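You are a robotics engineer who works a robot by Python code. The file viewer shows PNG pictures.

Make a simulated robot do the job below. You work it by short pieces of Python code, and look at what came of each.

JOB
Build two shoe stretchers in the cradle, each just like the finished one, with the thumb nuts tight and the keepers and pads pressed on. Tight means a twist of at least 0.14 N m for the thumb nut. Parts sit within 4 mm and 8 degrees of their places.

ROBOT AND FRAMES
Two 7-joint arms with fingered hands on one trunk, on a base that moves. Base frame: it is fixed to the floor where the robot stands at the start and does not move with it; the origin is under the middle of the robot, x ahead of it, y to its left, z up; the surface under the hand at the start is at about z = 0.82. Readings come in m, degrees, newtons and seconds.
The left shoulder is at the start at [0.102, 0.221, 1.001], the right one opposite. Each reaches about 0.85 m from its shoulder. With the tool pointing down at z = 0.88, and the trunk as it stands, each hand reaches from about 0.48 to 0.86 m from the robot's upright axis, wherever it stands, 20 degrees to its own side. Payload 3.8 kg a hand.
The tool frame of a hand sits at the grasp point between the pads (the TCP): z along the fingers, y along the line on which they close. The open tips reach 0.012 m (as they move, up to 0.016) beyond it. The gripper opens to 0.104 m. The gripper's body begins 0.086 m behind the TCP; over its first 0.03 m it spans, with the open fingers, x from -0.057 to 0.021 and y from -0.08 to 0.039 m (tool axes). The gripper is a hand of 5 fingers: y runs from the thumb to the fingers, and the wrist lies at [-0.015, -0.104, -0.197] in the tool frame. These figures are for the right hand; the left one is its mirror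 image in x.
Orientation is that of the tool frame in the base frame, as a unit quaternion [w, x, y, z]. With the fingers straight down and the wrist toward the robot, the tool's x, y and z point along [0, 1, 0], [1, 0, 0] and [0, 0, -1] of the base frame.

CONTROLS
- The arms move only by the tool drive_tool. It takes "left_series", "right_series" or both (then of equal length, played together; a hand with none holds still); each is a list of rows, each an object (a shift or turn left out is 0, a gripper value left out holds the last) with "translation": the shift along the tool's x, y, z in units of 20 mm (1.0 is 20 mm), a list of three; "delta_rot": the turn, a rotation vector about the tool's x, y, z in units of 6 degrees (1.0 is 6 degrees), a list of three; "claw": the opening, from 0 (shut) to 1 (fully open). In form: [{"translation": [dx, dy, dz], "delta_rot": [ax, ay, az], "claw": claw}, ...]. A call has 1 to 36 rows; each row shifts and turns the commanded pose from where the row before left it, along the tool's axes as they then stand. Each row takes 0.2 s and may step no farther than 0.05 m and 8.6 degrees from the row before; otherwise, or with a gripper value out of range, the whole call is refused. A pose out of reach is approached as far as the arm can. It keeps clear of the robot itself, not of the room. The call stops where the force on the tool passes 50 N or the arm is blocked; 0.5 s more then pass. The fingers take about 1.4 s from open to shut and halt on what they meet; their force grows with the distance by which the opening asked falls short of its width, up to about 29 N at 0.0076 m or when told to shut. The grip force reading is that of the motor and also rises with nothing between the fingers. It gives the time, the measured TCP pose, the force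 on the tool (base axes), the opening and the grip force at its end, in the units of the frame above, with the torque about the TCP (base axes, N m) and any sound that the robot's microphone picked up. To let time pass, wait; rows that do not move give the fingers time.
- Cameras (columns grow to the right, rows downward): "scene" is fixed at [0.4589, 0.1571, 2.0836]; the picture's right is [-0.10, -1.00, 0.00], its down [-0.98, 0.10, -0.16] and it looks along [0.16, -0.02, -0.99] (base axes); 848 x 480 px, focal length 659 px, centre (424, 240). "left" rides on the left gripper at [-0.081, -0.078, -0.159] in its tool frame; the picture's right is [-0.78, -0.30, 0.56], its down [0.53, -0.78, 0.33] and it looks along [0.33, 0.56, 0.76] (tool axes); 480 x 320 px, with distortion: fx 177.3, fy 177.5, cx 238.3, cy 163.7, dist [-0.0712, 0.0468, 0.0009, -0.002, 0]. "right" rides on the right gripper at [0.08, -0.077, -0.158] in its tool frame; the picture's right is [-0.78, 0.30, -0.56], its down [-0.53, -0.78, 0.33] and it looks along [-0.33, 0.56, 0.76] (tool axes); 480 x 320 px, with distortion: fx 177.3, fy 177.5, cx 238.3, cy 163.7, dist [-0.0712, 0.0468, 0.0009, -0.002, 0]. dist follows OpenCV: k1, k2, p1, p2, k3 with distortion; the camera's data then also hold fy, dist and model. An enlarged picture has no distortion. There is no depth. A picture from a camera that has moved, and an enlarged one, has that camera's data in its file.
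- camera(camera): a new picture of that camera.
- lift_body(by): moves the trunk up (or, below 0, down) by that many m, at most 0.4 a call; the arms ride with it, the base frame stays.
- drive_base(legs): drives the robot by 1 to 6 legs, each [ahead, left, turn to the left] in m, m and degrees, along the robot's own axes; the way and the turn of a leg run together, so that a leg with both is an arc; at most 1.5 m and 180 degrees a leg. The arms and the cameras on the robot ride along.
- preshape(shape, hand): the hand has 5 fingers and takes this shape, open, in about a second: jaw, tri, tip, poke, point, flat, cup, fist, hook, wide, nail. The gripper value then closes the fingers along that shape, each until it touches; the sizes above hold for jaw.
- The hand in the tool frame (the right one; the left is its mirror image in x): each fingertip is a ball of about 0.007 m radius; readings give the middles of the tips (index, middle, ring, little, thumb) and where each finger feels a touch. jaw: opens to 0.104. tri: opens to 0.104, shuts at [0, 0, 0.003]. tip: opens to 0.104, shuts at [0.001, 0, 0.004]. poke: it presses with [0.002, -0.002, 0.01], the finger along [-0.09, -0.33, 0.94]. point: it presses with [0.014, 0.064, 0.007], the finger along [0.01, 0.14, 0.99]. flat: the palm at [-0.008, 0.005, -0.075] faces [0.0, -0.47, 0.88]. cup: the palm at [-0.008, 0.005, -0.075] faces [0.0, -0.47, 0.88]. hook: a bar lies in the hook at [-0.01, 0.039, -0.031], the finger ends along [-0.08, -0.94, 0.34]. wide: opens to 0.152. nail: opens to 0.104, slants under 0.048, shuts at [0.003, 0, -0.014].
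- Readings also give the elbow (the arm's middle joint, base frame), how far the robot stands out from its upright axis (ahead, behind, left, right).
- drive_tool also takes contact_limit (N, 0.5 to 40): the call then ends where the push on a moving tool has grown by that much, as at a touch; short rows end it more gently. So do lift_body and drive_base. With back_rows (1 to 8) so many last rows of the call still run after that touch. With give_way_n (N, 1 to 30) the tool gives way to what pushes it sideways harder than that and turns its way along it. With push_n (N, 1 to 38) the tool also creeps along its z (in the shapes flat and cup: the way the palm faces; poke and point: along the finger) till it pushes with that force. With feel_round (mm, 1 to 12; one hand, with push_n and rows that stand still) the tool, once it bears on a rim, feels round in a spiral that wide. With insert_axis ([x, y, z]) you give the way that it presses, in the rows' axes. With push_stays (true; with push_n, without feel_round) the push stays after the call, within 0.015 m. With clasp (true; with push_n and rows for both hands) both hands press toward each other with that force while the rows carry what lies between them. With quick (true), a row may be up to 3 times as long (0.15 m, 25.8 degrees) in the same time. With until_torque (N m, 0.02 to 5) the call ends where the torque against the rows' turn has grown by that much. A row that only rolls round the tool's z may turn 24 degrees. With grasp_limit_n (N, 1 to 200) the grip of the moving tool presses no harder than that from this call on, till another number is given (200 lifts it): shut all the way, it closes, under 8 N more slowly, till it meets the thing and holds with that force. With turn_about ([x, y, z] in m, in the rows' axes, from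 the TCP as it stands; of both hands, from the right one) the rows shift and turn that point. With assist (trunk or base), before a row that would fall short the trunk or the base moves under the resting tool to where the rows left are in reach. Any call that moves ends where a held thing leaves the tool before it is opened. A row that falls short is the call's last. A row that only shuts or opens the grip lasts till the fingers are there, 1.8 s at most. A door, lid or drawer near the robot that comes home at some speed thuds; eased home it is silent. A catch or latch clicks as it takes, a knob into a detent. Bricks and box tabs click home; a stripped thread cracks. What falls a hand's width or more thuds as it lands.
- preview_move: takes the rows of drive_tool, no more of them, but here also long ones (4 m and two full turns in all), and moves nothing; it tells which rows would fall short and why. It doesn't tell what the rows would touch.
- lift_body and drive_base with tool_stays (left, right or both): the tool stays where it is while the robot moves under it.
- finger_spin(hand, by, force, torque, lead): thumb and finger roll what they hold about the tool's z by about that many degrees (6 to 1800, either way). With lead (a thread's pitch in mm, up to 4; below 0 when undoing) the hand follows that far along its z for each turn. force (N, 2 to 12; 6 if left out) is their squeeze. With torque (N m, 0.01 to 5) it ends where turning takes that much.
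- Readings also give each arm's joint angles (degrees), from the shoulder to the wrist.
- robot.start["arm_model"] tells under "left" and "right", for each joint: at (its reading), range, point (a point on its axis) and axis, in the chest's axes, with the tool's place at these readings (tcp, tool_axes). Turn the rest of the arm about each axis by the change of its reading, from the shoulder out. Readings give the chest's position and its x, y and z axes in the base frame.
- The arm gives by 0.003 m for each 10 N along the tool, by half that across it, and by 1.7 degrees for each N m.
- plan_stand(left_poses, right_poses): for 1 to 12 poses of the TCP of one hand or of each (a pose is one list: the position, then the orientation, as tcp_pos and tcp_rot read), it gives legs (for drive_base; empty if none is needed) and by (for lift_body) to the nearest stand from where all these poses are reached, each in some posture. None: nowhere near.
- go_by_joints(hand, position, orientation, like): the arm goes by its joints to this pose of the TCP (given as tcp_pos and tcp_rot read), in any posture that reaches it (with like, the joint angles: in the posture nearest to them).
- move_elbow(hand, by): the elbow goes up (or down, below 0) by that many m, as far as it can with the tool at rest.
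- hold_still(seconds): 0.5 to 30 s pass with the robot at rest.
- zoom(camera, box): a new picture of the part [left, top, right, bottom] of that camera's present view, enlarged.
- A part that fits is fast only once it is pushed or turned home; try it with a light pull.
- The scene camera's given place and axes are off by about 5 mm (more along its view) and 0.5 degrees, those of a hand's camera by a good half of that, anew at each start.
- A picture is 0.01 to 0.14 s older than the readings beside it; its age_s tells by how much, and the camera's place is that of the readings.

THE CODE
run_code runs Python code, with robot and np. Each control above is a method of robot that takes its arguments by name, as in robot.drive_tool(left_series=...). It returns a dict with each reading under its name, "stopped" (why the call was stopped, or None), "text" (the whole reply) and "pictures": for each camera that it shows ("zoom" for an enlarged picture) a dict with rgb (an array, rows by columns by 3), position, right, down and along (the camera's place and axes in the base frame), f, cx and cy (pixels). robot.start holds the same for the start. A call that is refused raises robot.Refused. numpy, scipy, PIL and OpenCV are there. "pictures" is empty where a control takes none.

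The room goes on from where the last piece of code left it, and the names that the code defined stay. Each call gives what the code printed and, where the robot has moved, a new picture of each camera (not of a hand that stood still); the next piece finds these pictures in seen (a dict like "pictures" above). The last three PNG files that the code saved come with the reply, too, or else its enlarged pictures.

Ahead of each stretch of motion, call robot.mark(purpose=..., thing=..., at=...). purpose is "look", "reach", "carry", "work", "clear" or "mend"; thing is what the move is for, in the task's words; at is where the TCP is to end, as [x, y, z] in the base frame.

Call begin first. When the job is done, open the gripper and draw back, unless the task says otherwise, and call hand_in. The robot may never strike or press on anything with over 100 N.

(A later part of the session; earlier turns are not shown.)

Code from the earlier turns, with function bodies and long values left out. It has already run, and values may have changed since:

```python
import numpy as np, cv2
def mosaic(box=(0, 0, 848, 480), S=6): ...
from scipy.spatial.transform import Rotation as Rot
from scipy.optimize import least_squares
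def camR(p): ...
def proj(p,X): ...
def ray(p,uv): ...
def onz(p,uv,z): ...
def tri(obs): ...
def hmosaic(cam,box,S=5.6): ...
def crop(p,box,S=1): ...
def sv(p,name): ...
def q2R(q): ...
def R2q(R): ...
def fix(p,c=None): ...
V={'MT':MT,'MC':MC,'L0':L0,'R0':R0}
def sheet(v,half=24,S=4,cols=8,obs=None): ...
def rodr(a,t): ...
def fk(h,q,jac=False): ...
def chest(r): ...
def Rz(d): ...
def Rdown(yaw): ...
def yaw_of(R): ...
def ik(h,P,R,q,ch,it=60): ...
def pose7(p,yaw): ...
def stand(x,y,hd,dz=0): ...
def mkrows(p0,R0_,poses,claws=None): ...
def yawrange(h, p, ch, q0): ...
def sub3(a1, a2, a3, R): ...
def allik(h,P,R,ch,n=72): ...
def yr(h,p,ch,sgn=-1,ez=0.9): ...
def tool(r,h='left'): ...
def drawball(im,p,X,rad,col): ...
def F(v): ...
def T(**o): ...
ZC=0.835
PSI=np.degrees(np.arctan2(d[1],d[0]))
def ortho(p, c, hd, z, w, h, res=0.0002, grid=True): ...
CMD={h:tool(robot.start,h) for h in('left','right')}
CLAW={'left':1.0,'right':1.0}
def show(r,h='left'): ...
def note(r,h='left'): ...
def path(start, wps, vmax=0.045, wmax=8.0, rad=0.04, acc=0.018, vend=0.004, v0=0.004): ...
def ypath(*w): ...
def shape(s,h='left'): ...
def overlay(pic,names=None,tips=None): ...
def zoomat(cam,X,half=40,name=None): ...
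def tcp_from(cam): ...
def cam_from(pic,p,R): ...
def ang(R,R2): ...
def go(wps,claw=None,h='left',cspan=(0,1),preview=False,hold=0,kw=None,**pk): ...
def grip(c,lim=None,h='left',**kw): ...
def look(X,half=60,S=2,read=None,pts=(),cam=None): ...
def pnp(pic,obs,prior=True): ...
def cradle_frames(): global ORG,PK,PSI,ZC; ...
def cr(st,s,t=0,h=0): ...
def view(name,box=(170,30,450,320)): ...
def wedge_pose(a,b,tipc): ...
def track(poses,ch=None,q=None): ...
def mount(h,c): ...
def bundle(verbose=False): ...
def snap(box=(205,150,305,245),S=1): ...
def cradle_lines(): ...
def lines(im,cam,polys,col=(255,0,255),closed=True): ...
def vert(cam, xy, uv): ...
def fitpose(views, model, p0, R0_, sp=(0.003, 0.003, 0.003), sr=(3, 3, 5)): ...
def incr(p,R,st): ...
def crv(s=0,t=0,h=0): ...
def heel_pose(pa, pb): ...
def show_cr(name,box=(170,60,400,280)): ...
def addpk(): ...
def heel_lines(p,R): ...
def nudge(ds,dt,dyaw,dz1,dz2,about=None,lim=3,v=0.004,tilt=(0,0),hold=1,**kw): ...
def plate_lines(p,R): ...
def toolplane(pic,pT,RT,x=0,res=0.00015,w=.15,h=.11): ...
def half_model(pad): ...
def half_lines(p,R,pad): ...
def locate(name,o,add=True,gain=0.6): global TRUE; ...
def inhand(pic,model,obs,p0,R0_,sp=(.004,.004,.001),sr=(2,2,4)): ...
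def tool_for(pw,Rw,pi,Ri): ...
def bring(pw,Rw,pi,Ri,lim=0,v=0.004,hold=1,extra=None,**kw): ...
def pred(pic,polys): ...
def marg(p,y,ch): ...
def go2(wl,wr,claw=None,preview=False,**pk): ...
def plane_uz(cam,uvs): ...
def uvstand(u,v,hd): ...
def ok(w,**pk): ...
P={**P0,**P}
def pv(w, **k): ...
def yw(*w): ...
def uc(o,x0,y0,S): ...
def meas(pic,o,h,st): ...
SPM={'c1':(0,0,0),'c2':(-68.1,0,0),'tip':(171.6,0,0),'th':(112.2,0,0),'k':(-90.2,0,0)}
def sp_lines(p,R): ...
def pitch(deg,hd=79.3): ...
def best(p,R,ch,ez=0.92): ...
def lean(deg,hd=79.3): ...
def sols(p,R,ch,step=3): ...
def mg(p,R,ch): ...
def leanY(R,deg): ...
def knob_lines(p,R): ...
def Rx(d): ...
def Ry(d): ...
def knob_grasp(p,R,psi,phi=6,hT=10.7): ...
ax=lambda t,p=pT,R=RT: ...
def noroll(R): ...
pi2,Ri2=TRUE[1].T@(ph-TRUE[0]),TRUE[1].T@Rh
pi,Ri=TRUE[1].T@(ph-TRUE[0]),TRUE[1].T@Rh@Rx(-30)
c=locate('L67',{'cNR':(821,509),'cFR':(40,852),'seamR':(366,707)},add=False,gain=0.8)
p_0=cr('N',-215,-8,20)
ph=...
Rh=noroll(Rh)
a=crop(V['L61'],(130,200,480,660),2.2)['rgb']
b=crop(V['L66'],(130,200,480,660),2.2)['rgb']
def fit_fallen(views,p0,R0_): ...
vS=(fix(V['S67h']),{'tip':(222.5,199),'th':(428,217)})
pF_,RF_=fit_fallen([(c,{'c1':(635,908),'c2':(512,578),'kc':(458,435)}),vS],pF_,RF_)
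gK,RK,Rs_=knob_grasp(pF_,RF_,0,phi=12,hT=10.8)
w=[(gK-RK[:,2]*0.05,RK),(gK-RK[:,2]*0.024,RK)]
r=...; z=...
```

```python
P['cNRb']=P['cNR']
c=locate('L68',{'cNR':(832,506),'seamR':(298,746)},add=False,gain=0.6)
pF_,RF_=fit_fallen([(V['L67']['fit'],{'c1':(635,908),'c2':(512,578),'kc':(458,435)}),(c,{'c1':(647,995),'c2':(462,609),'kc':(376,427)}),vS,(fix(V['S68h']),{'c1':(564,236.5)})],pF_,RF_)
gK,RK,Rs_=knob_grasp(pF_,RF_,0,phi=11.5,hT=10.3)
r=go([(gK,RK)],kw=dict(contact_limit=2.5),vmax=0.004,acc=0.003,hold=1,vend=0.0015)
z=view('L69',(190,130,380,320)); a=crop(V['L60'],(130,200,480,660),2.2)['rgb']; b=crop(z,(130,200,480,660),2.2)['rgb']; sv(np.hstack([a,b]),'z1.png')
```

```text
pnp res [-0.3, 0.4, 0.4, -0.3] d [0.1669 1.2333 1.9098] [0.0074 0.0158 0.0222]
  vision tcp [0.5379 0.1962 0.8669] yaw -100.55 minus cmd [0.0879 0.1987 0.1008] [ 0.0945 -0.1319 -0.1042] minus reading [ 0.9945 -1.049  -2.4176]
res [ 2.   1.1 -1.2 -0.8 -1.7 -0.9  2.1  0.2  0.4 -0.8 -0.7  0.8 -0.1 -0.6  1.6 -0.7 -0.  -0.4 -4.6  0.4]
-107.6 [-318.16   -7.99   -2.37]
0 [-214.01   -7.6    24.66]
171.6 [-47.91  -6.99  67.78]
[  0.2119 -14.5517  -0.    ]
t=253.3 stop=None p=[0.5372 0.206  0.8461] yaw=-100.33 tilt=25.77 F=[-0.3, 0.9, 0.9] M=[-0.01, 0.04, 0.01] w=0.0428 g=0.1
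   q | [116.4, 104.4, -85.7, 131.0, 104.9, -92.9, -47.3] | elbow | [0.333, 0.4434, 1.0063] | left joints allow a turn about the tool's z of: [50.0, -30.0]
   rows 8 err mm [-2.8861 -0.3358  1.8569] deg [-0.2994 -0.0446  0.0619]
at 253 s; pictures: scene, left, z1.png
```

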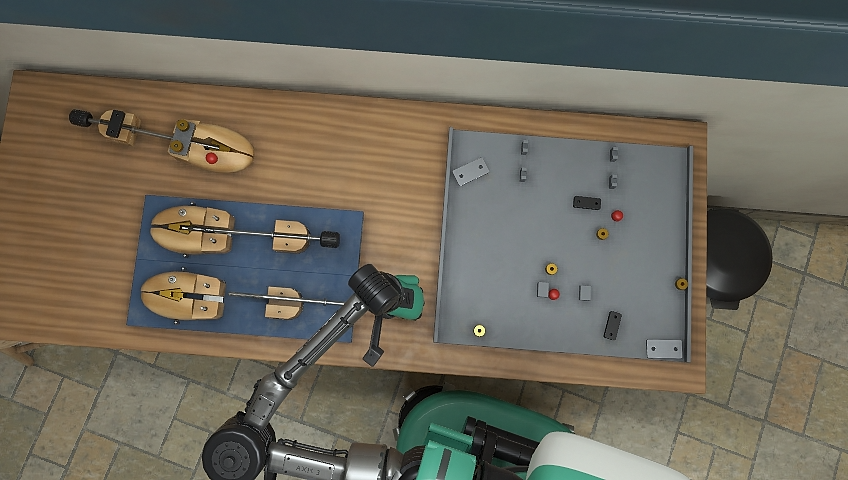

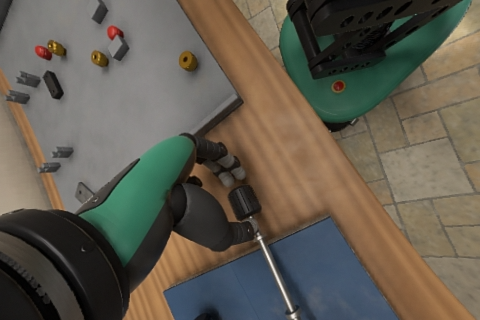

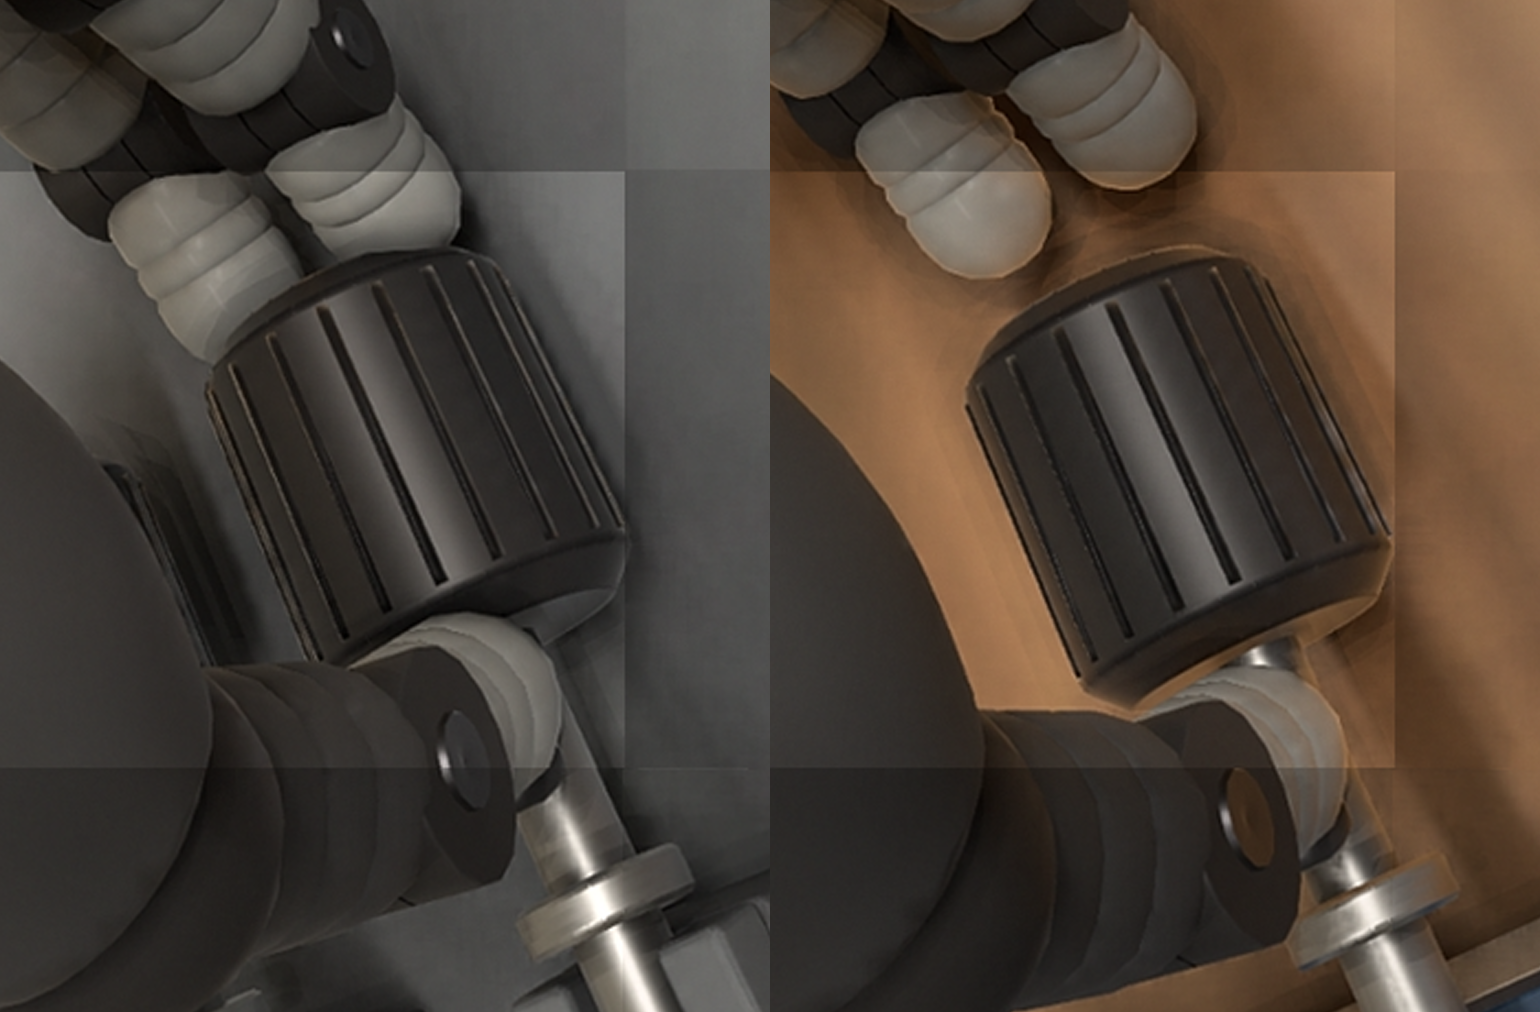

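```python
z=view('L69',(150,60,400,320)); sv(pred(z,sp_lines(pF_,RF_)),'z1.png')
```

```text
at 253 s; pictures: z1.png
```

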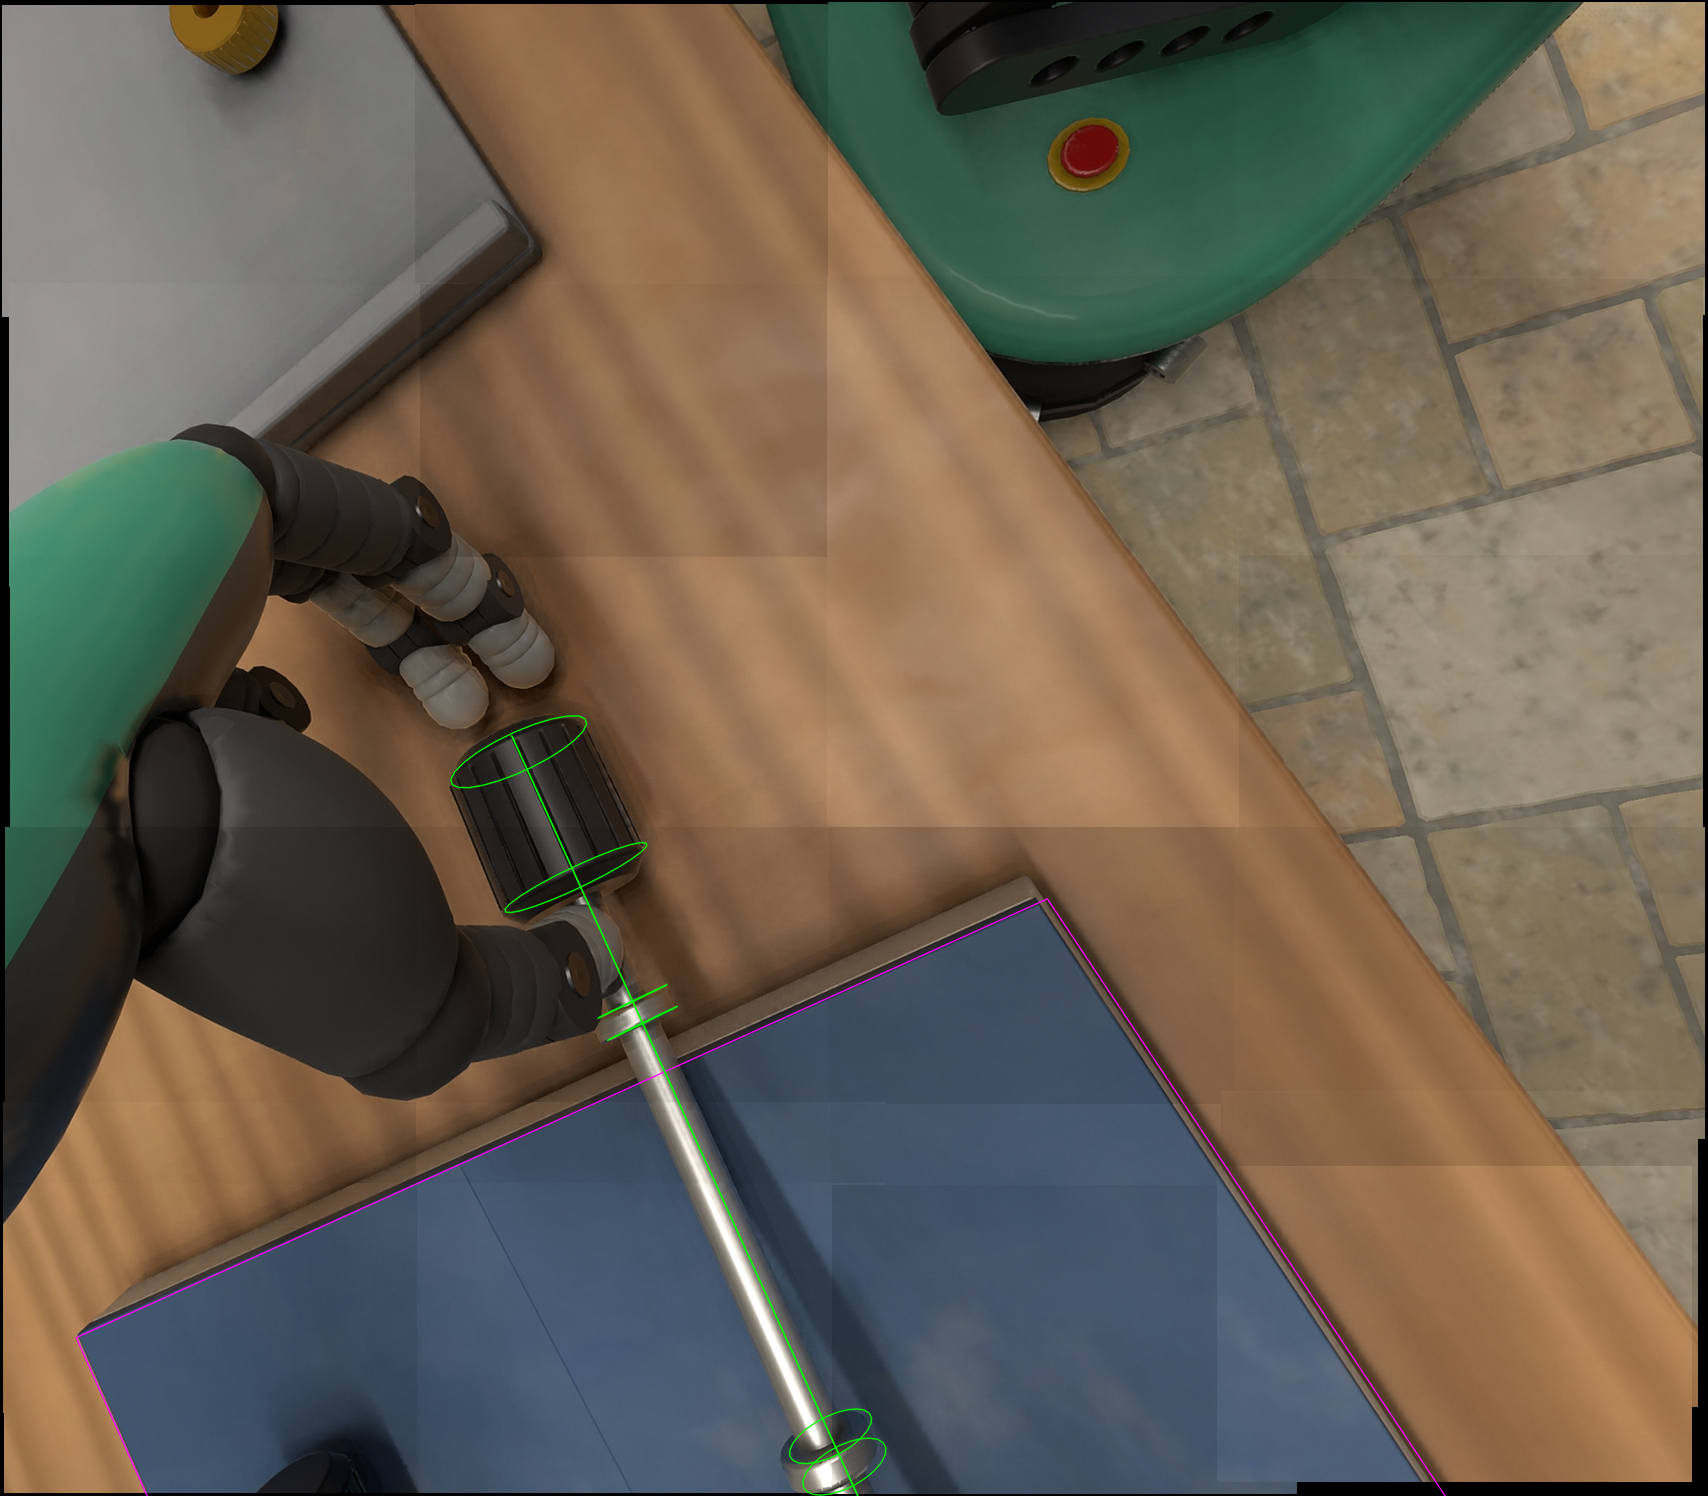

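```python
sv(np.hstack([crop(V['L69'],(990,850,1090,950),5)['rgb'],crop(V['L69'],(30,1280,130,1380),5)['rgb'],crop(V['L69'],(410,1120,510,1220),5)['rgb']]),'z1.png')
c=locate('L69',{'cNR':(1038,904),'cFR':(77,1336),'seamR':(459,1166),'n1':(205,7)},add=False,gain=0.0)
pF_,RF_=fit_fallen([(V['L67']['fit'],{'c1':(635,908),'c2':(512,578),'kc':(458,435)}),(V['L68']['fit'],{'c1':(647,995),'c2':(462,609),'kc':(376,427)}),(c,{'c1':(830,1456),'c2':(634,1013),'kc':(546,819)}),vS,(fix(V['S68h']),{'c1':(564,236.5)})],pF_,RF_)
pT,RT=TRUE
ax=lambda t,p,R: np.round(RF_.T@(p+R@np.array(t)-pF_)*1000,1)
print('nail',ax([0,-.034,.0121],pT,RT),'closed thumb',ax([0,-.0248,.0029],pT,RT),'fingers',ax([-.0089,.019,.0039],pT,RT),ax([.0089,.019,.0039],pT,RT),'finger nail z',(pT+RT@[0,.0325,.012])[2])
```

```text
pnp res [-4.9, 1.2, 1.5, 1.3, 0.8, -0.6, 0.3, -2.8] d [0.3698 0.9363 0.3681] [ 0.2024  0.0088 -0.0222]
  vision tcp [0.5376 0.2062 0.8463] yaw -100.53 minus cmd [-2.4995 -0.1021  2.0243] [-0.4267 -0.0007 -0.1222] minus reading [0.3867 0.2336 0.1674]
res [ 3.1  1.4 -0.2 -1.1 -0.6 -1.4  3.6  1.2  1.8 -0.7  0.7  0.5 -1.9 -4.5 -1.5  3.1 -2.1 -0.1 -0.6 -0.5  1.2 -0.3 -0.3  0.2 -4.2  0.9]
-107.6 [-318.09   -7.59   -2.19]
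0 [-213.96   -7.33   24.92]
171.6 [-47.9   -6.92  68.16]
[  0.1425 -14.5957  -0.    ]
nail [-75.4   2.    4.8] closed thumb [-86.2   2.   12. ] fingers [-129.    10.9    2.7] [-129.    -6.9    2.7] finger nail z 0.8213890179580768
at 253 s; pictures: z1.png
```

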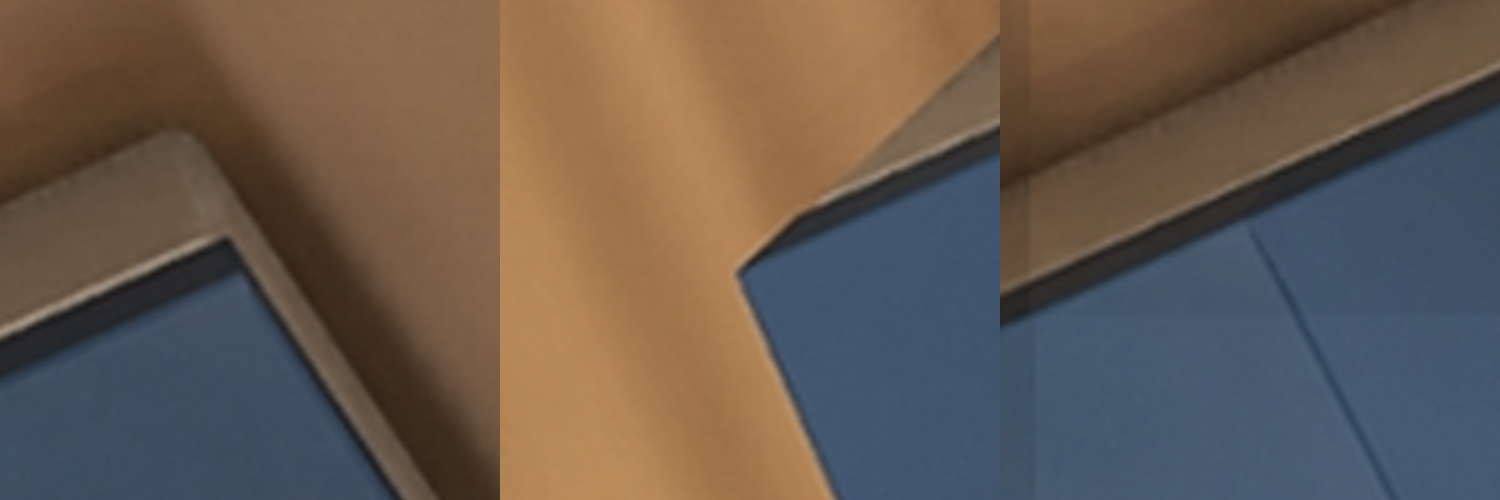

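```python
p0,R0=CMD['left']
r=go([(p0+RF_@np.array([0,-1.7,-1.9])/1000,R0)],kw=dict(contact_limit=3),vmax=0.002,acc=0.003,hold=2,vend=0.0015)
z=view('L70',(190,130,380,320)); a=crop(V['L60'],(130,200,480,660),2.2)['rgb']; b=crop(z,(130,200,480,660),2.2)['rgb']; sv(np.hstack([a,b]),'z1.png')
```

```text
t=254.5 stop=stopped in row 3 (left hand): the force on the tool changed by as much as was asked; the commanded pose now lies on the row's line, as far along as the tool got p=[0.5394 0.2062 0.8442] yaw=-100.46 tilt=25.87 F=[-0.4, 0.1, 0.5] M=[0.05, -0.02, 0.0] w=0.0431 g=0.0
   q | [116.2, 104.1, -85.7, 130.6, 104.7, -92.8, -47.5] | elbow | [0.3356, 0.4469, 1.0054] | left_touch: [-, -, -, -, [0.0015, -0.0331, 0.0121]] | left joints allow a turn about the tool's z of: [50.0, -30.0] | stopped in row 3 (left hand): the force on the tool changed by as much as was asked; the commanded pose now lies on the row's line, as far along as the tool got
   rows 4 err mm [-2.445  -0.2964  1.7956] deg [-0.1858 -0.029  -0.0469]
at 255 s; pictures: scene, z1.png
```

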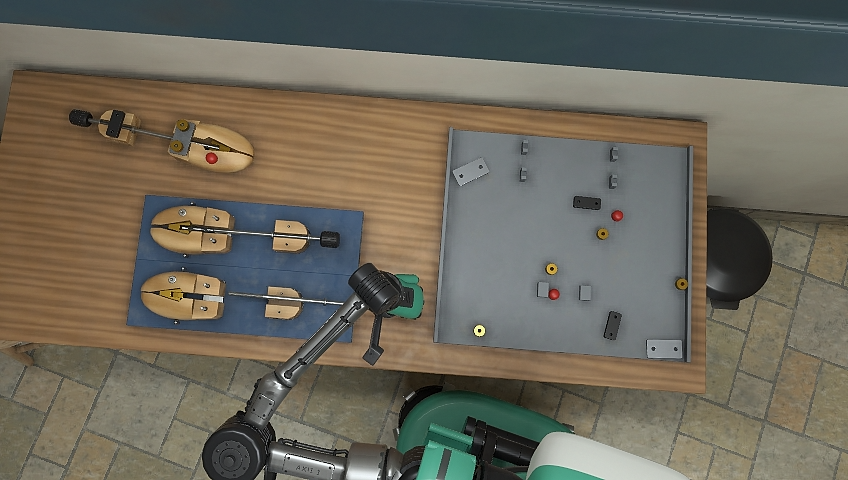

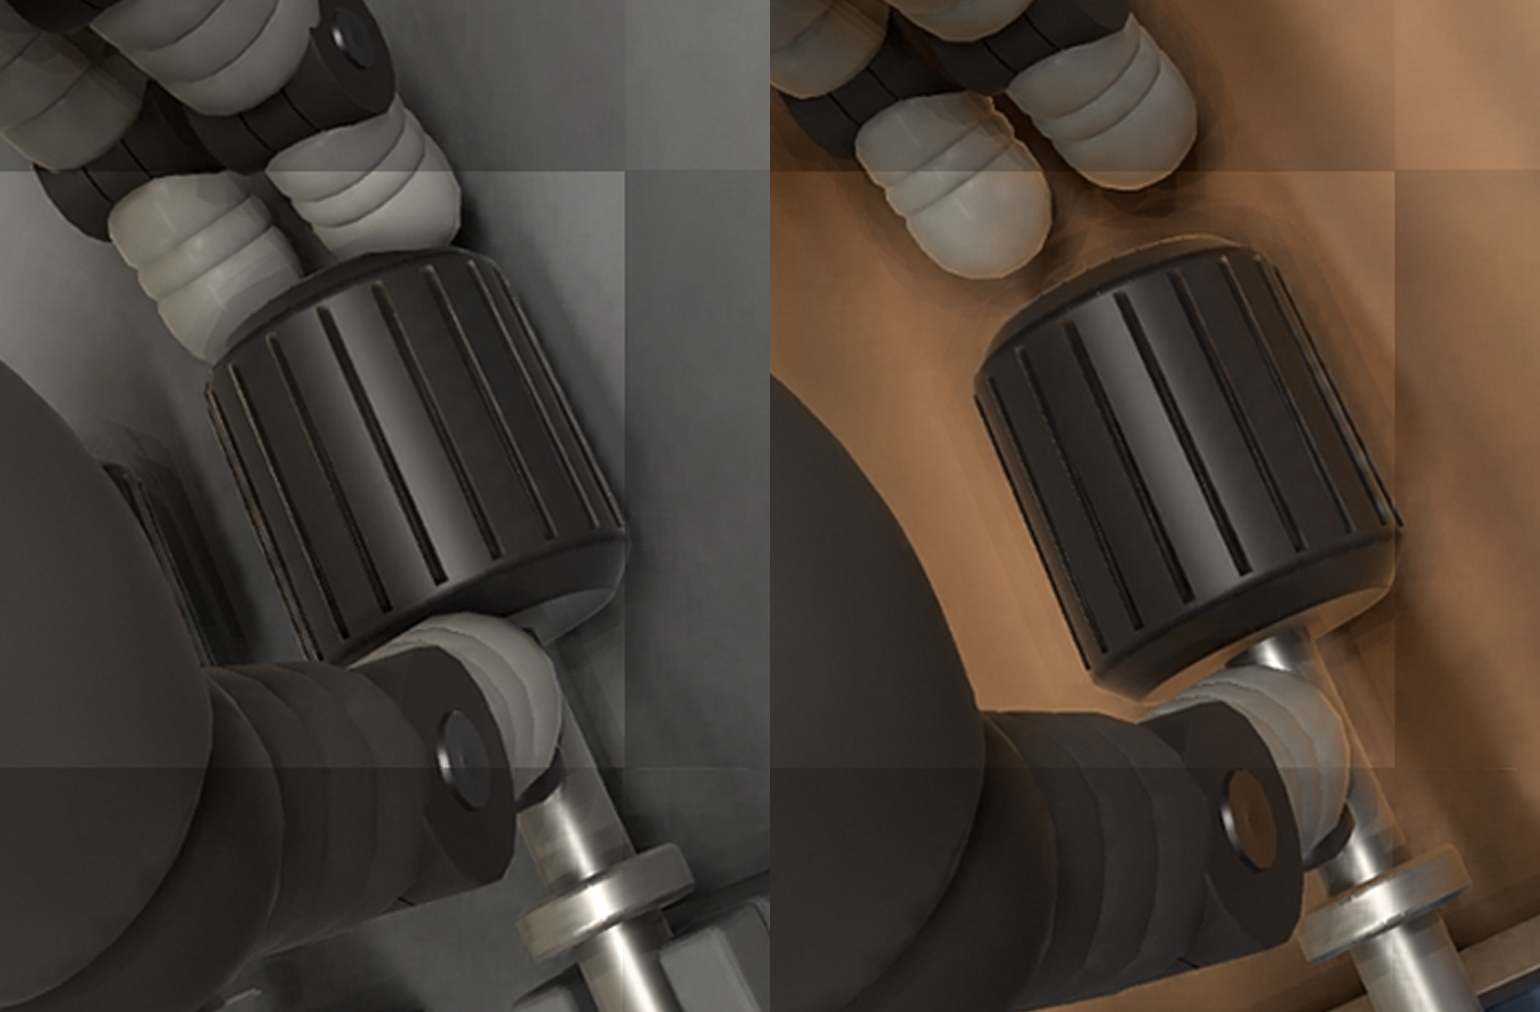

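```python
robot.mark(purpose='mend',thing='fallen spindle',at=CMD['left'][0].tolist())
r=grip(0.0,20)
print(r['text'])
z=view('L80')
a=V['L61']['rgb']; b=z['rgb']; print(a.shape,b.shape)
from PIL import Image
Image.fromarray(np.hstack([a,b]) if a.shape==b.shape else b).save('a.png')
```

```text
t=256.1 stop=None p=[0.5384 0.2067 0.8456] yaw=-100.47 tilt=26.01 F=[-1.5, 0.9, 3.9] M=[0.09, -0.01, -0.03] w=0.0257 g=20.0
   q | [116.2, 104.1, -85.6, 130.6, 104.7, -93.0, -47.4] | elbow | [0.3356, 0.4469, 1.0054] | left_mean force: [-0.46, 0.1, 3.07] | left_touch: [[-0.009, 0.0142, 0.0056], [0.0093, 0.0138, 0.0052], -, -, [0.0001, -0.0227, 0.0048]] | right_mean force: [0.03, 0.1, -0.05] | left joints allow a turn about the tool's z of: [50.0, -30.0]
   tips [[-0.01, 0.0187, 0.0045], [0.0092, 0.0188, 0.0042], [0.0003, -0.0255, 0.0028]]
clock: 256.1
left_tcp_pos: [0.5384, 0.2067, 0.8456]
left_tcp_rot: [-0.224, 0.97, -0.089, 0.021]
left_force: [-1.5, 0.9, 3.9]
left_mean force: [-0.46, 0.1, 3.07]
left_moment: [0.09, -0.01, -0.03]
left_gripper_width: 0.0257
left_grasp_force: 20.0
left_shape: tri
left_fingertips: [[-0.01, 0.0187, 0.0045], [0.0092, 0.0188, 0.0042], [0.0246, -0.0076, -0.0599], [0.036, -0.0076, -0.0654], [0.0003, -0.0255, 0.0028]]
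left_touch: [[-0.009, 0.0142, 0.0056], [0.0093, 0.0138, 0.0052], -, -, [0.0001, -0.0227, 0.0048]]
left_joint angles: [116.2, 104.1, -85.6, 130.6, 104.7, -93.0, -47.4]
left_elbow: [0.3356, 0.4469, 1.0054]
right_tcp_pos: [0.2378, -0.4739, 1.1096]
right_tcp_rot: [-0.001, 0.888, 0.461, 0.001]
right_force: [-0.2, -1.3, -0.3]
right_mean force: [0.03, 0.1, -0.05]
right_moment: [0.01, -0.01, 0.03]
right_gripper_width: 0.1037
right_grasp_force: 0.1
right_shape: jaw
right_fingertips: [[0.0063, 0.0583, 0.0026], [-0.0116, 0.0586, 0.0045], [-0.0284, 0.0588, -0.0004], [-0.0434, 0.0569, -0.0194], [0.0006, -0.0595, 0.0018]]
right_joint angles: [155.2, 87.4, -74.2, 120.1, -81.1, 115.7, -138.5]
right_elbow: [-0.0384, -0.5054, 1.0473]
left joints allow a turn about the tool's z of: [50.0, -30.0]
trunk travel left (down, up): [-0.107, 0.349]
robot x, y, heading: [0.0674, 0.0037, -25.0]
stands out: [0.433, 0.381, 0.576, 0.578]
chest position: [0.1213, -0.0179, 1.0223]
chest axes: [[0.8612, -0.4012, -0.312], [0.4223, 0.9065, 0.0002], [0.2828, -0.1319, 0.9501]]
(1093, 1299, 3) (1669, 1699, 3)
at 256 s; pictures: scene, left, a.png
```

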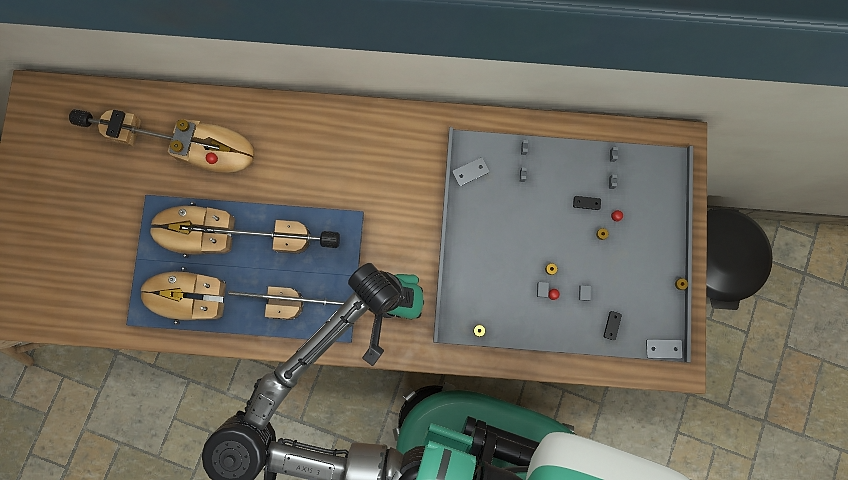

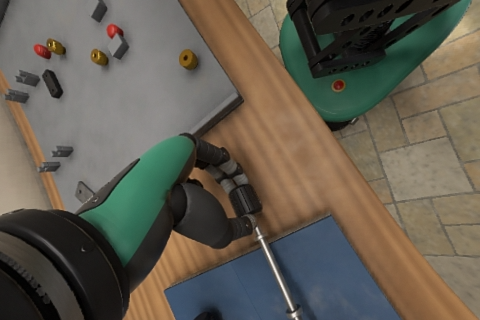

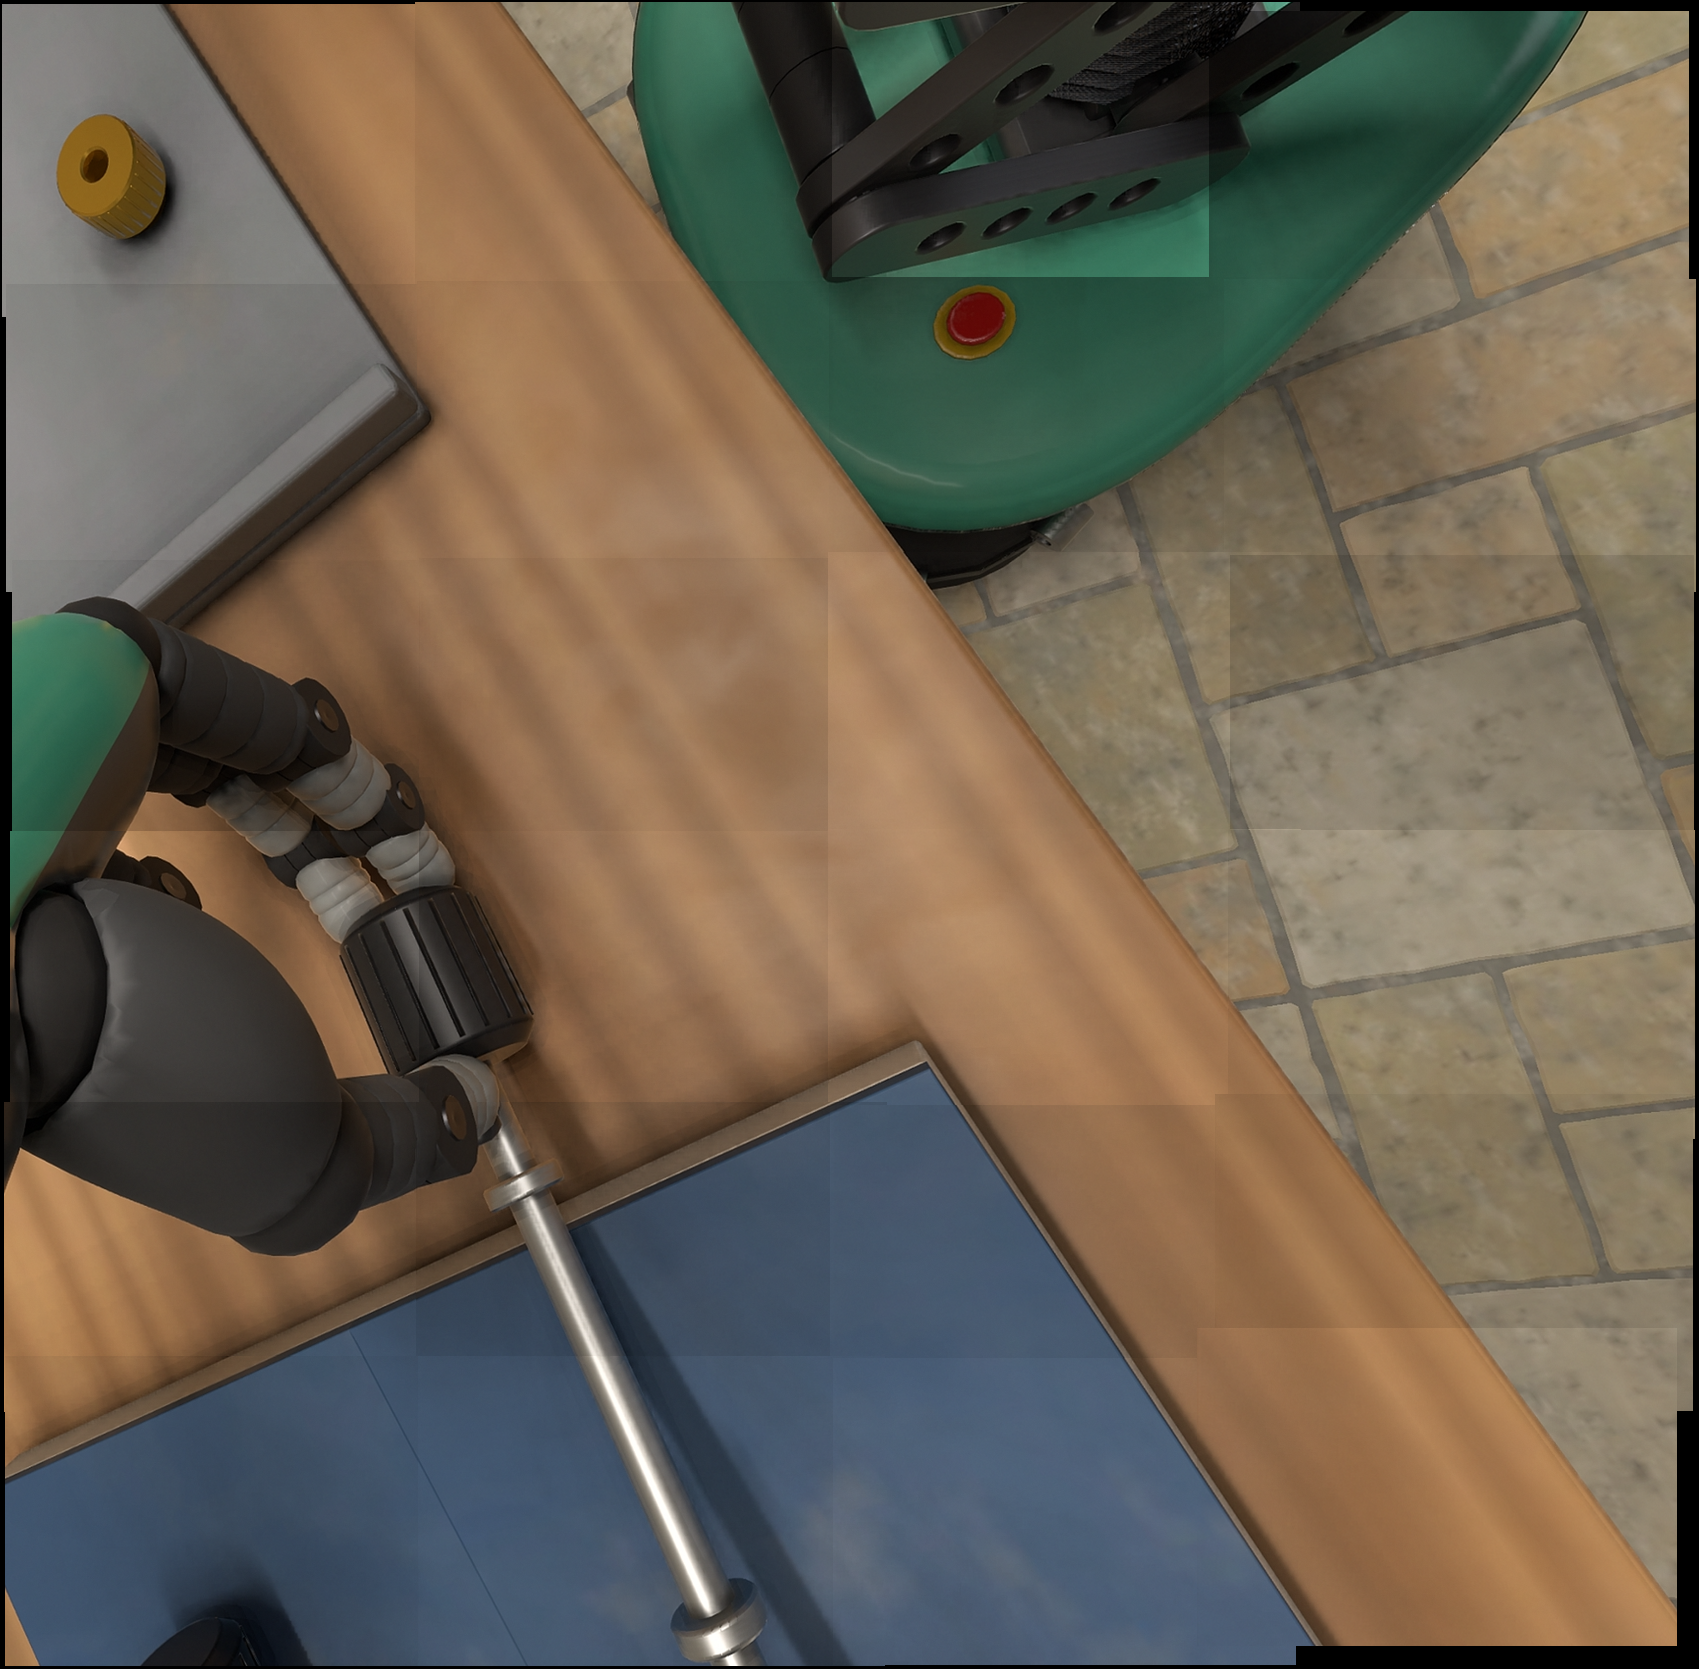

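```python
A=V['L61']; B=V['L80']
print({k:(A[k] if k!='rgb' else 0) for k in ['f','cx','cy']},{k:(B[k] if k!='rgb' else 0) for k in ['f','cx','cy']})
def toolcrop(pic,X=(0,-0.005,0.012),half=260):
    p,R=tool(pic['read']); uv=proj(pic,p+R@np.array(X)); x,y=int(uv[0]),int(uv[1])
    im=np.pad(pic['rgb'],((half,half),(half,half),(0,0)))[y:y+2*half,x:x+2*half]; return im
a=toolcrop(A); b=toolcrop(B)
Image.fromarray(cv2.resize(np.hstack([a,b]),None,fx=1.6,fy=1.6,interpolation=cv2.INTER_CUBIC)).save('a.png')
print([k for k in V])
```

```text
{'f': 992.88, 'cx': np.float64(279.3950158478605), 'cy': np.float64(196.2761195802811)} {'f': 992.88, 'cx': np.float64(396.02305206463194), 'cy': np.float64(771.6295774647888)}
['MT', 'MC', 'L0', 'R0', 'L1', 'L2', 'L3', 'R1', 'L4', 'L5', 'L6', 'L6s', 'L7', 'L8', 'L9', 'S9', 'L10', 'L11', 'L12', 'L13', 'L14', 'S14', 'L15', 'S15', 'L16', 'L17', 'L18', 'S18', 'L19', 'S19', 'L20', 'S20', 'L21', 'S21', 'S22', 'MT2', 'L23', 'L24', 'L25', 'S25', 'L26', 'L27', 'L28', 'L29', 'S29', 'L30', 'S30', 'L31', 'L32', 'S32', 'L33', 'L34', 'L35', 'L36', 'S36', 'L37', 'S37', 'L38', 'S38', 'L39', 'S39', 'L39b', 'L40', 'L41', 'S41', 'L42', 'S42', 'L43', 'L44', 'L45', 'S45', 'S45h', 'L46', 'L47', 'S47', 'L48', 'S48', 'L49', 'L50', 'L51', 'L52', 'S52', 'L53', 'S53', 'L54', 'S54', 'L55', 'S55', 'L56', 'S56', 'L57', 'S57', 'L58', 'S58', 'S58h', 'L59', 'L60', 'L61', 'S61', 'L62', 'S62', 'S62t', 'L63', 'S63t', 'L64', 'S64', 'L65', 'L66', 'S66', 'L67', 'S67t', 'L67b', 'S67h', 'S67w', 'L68', 'S68h', 'L69', 'L70', 'L80']
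at 256 s; pictures: a.png
```

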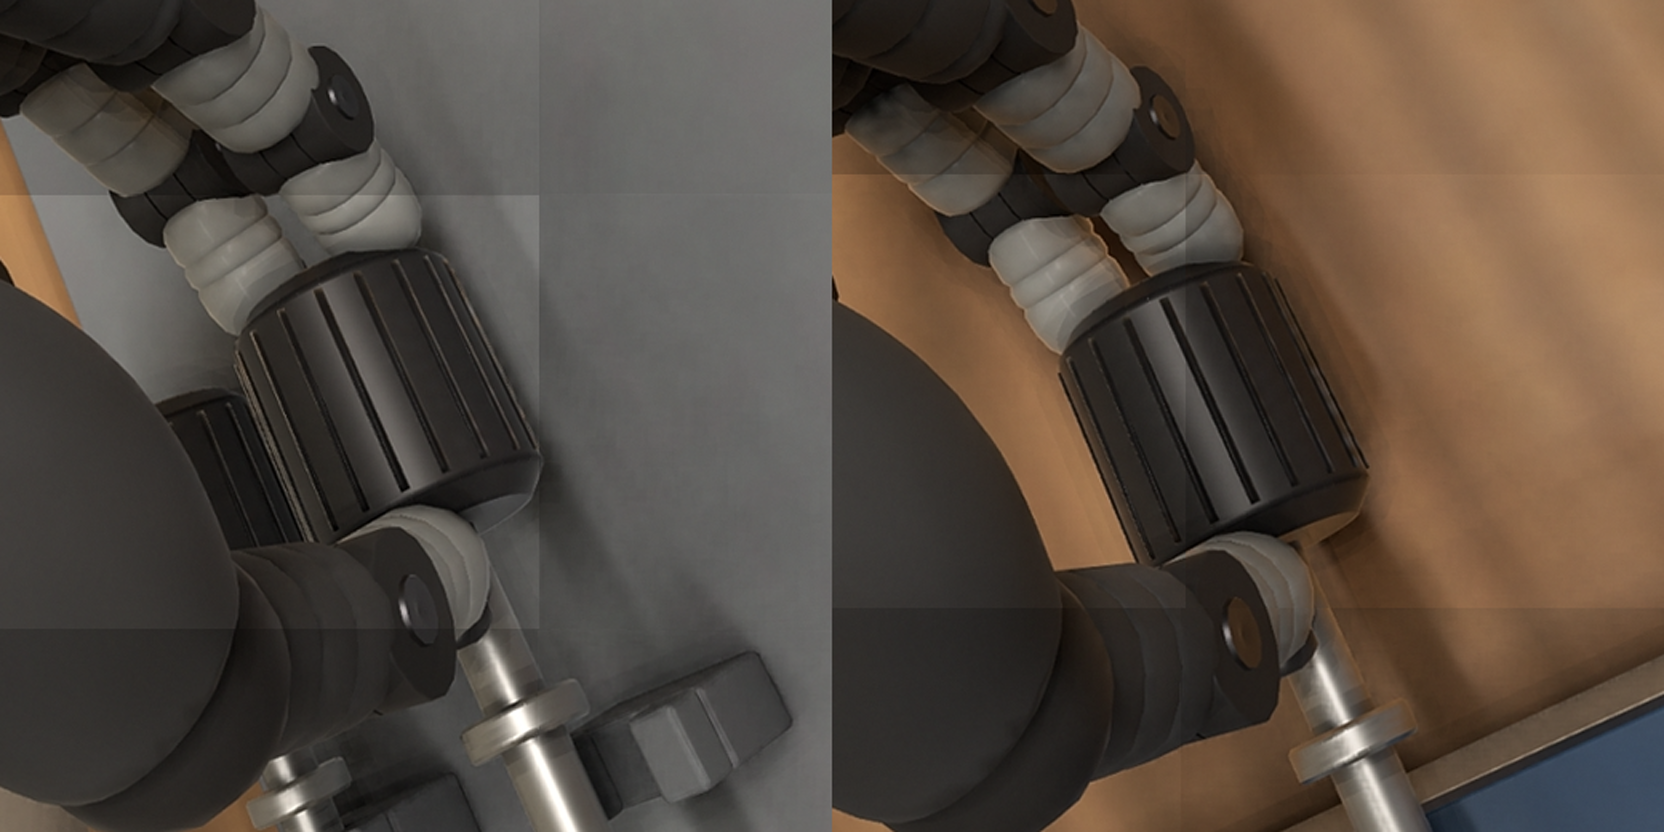

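```python
for k in ['L60','L61','L62','L63','L64','L65','L66','L67','L80']:
    rr=V[k]['read']; print(k,rr['left_gripper_width'],np.array(rr['left_fingertips'])[[0,1,4]].tolist(),rr.get('left_touch'),rr['left_force'])
z=view('L80',(200,130,420,320))
V['S80']=zoomat('scene',cr('N',-160,0,20),half=110)
im=pred(z,sp_lines(pF_,RF_)); sv(im,'a.png'); sv(z,'b.png')
S=crop(V['S80'],(0,0,848,480),2); sv(pred(S,sp_lines(pF_,RF_)),'c.png')
```

```text
L60 0.028 [[-0.0088, 0.0188, 0.0046], [0.0094, 0.0203, 0.0035], [0.0001, -0.0252, 0.0029]] [[-0.0092, 0.0151, 0.0048], [0.0095, 0.0156, 0.0037], None, None, [-0.0005, -0.0214, 0.0049]] [0.7, 0.2, 1.9]
L61 0.0257 [[-0.0088, 0.0188, 0.0046], [0.0092, 0.0193, 0.0039], [0.0001, -0.0252, 0.0029]] [[-0.0091, 0.0152, 0.0046], [0.0093, 0.0155, 0.004], None, None, [0.0, -0.0201, 0.0022]] [-0.6, -0.4, -1.0]
L62 0.0256 [[-0.0088, 0.0188, 0.0046], [0.0092, 0.0193, 0.0039], [-0.0002, -0.0249, 0.0031]] [[-0.0089, 0.0151, 0.0043], [0.0097, 0.0147, 0.0036], None, None, [0.0001, -0.0201, 0.0034]] [-0.6, 0.0, -1.0]
L63 0.0256 [[-0.0088, 0.0188, 0.0046], [0.0092, 0.0193, 0.0039], [-0.0002, -0.0249, 0.0031]] [[-0.009, 0.0151, 0.0045], [0.0092, 0.0152, 0.0043], None, None, [0.0007, -0.0202, 0.0031]] [-0.6, -0.5, -1.4]
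L64 0.0435 [[-0.0094, 0.0286, 0.0044], [0.009, 0.0291, 0.0044], [0.0003, -0.031, 0.0027]] None [0.1, -0.3, -0.2]
L65 0.0435 [[-0.0094, 0.0286, 0.0044], [0.009, 0.0291, 0.0044], [0.0003, -0.031, 0.0027]] None [0.0, -0.3, -0.2]
L66 0.0232 [[-0.0084, 0.018, 0.0042], [0.0081, 0.0192, 0.0047], [0.0008, -0.0243, 0.0034]] [[-0.0089, 0.0141, 0.0046], [0.0085, 0.0138, 0.0039], None, None, [-0.0004, -0.019, 0.0029]] [0.3, 0.2, -1.1]
L67 0.001 [[-0.0078, 0.0059, 0.0036], [0.009, 0.0074, 0.0041], [-0.0003, -0.0104, 0.0029]] None [0.1, 0.2, -0.6]
L80 0.0257 [[-0.01, 0.0187, 0.0045], [0.0092, 0.0188, 0.0042], [0.0003, -0.0255, 0.0028]] [[-0.009, 0.0142, 0.0056], [0.0093, 0.0138, 0.0052], None, None, [0.0001, -0.0227, 0.0048]] [-1.5, 0.9, 3.9]
at 256 s; pictures: a.png, b.png, c.png
```

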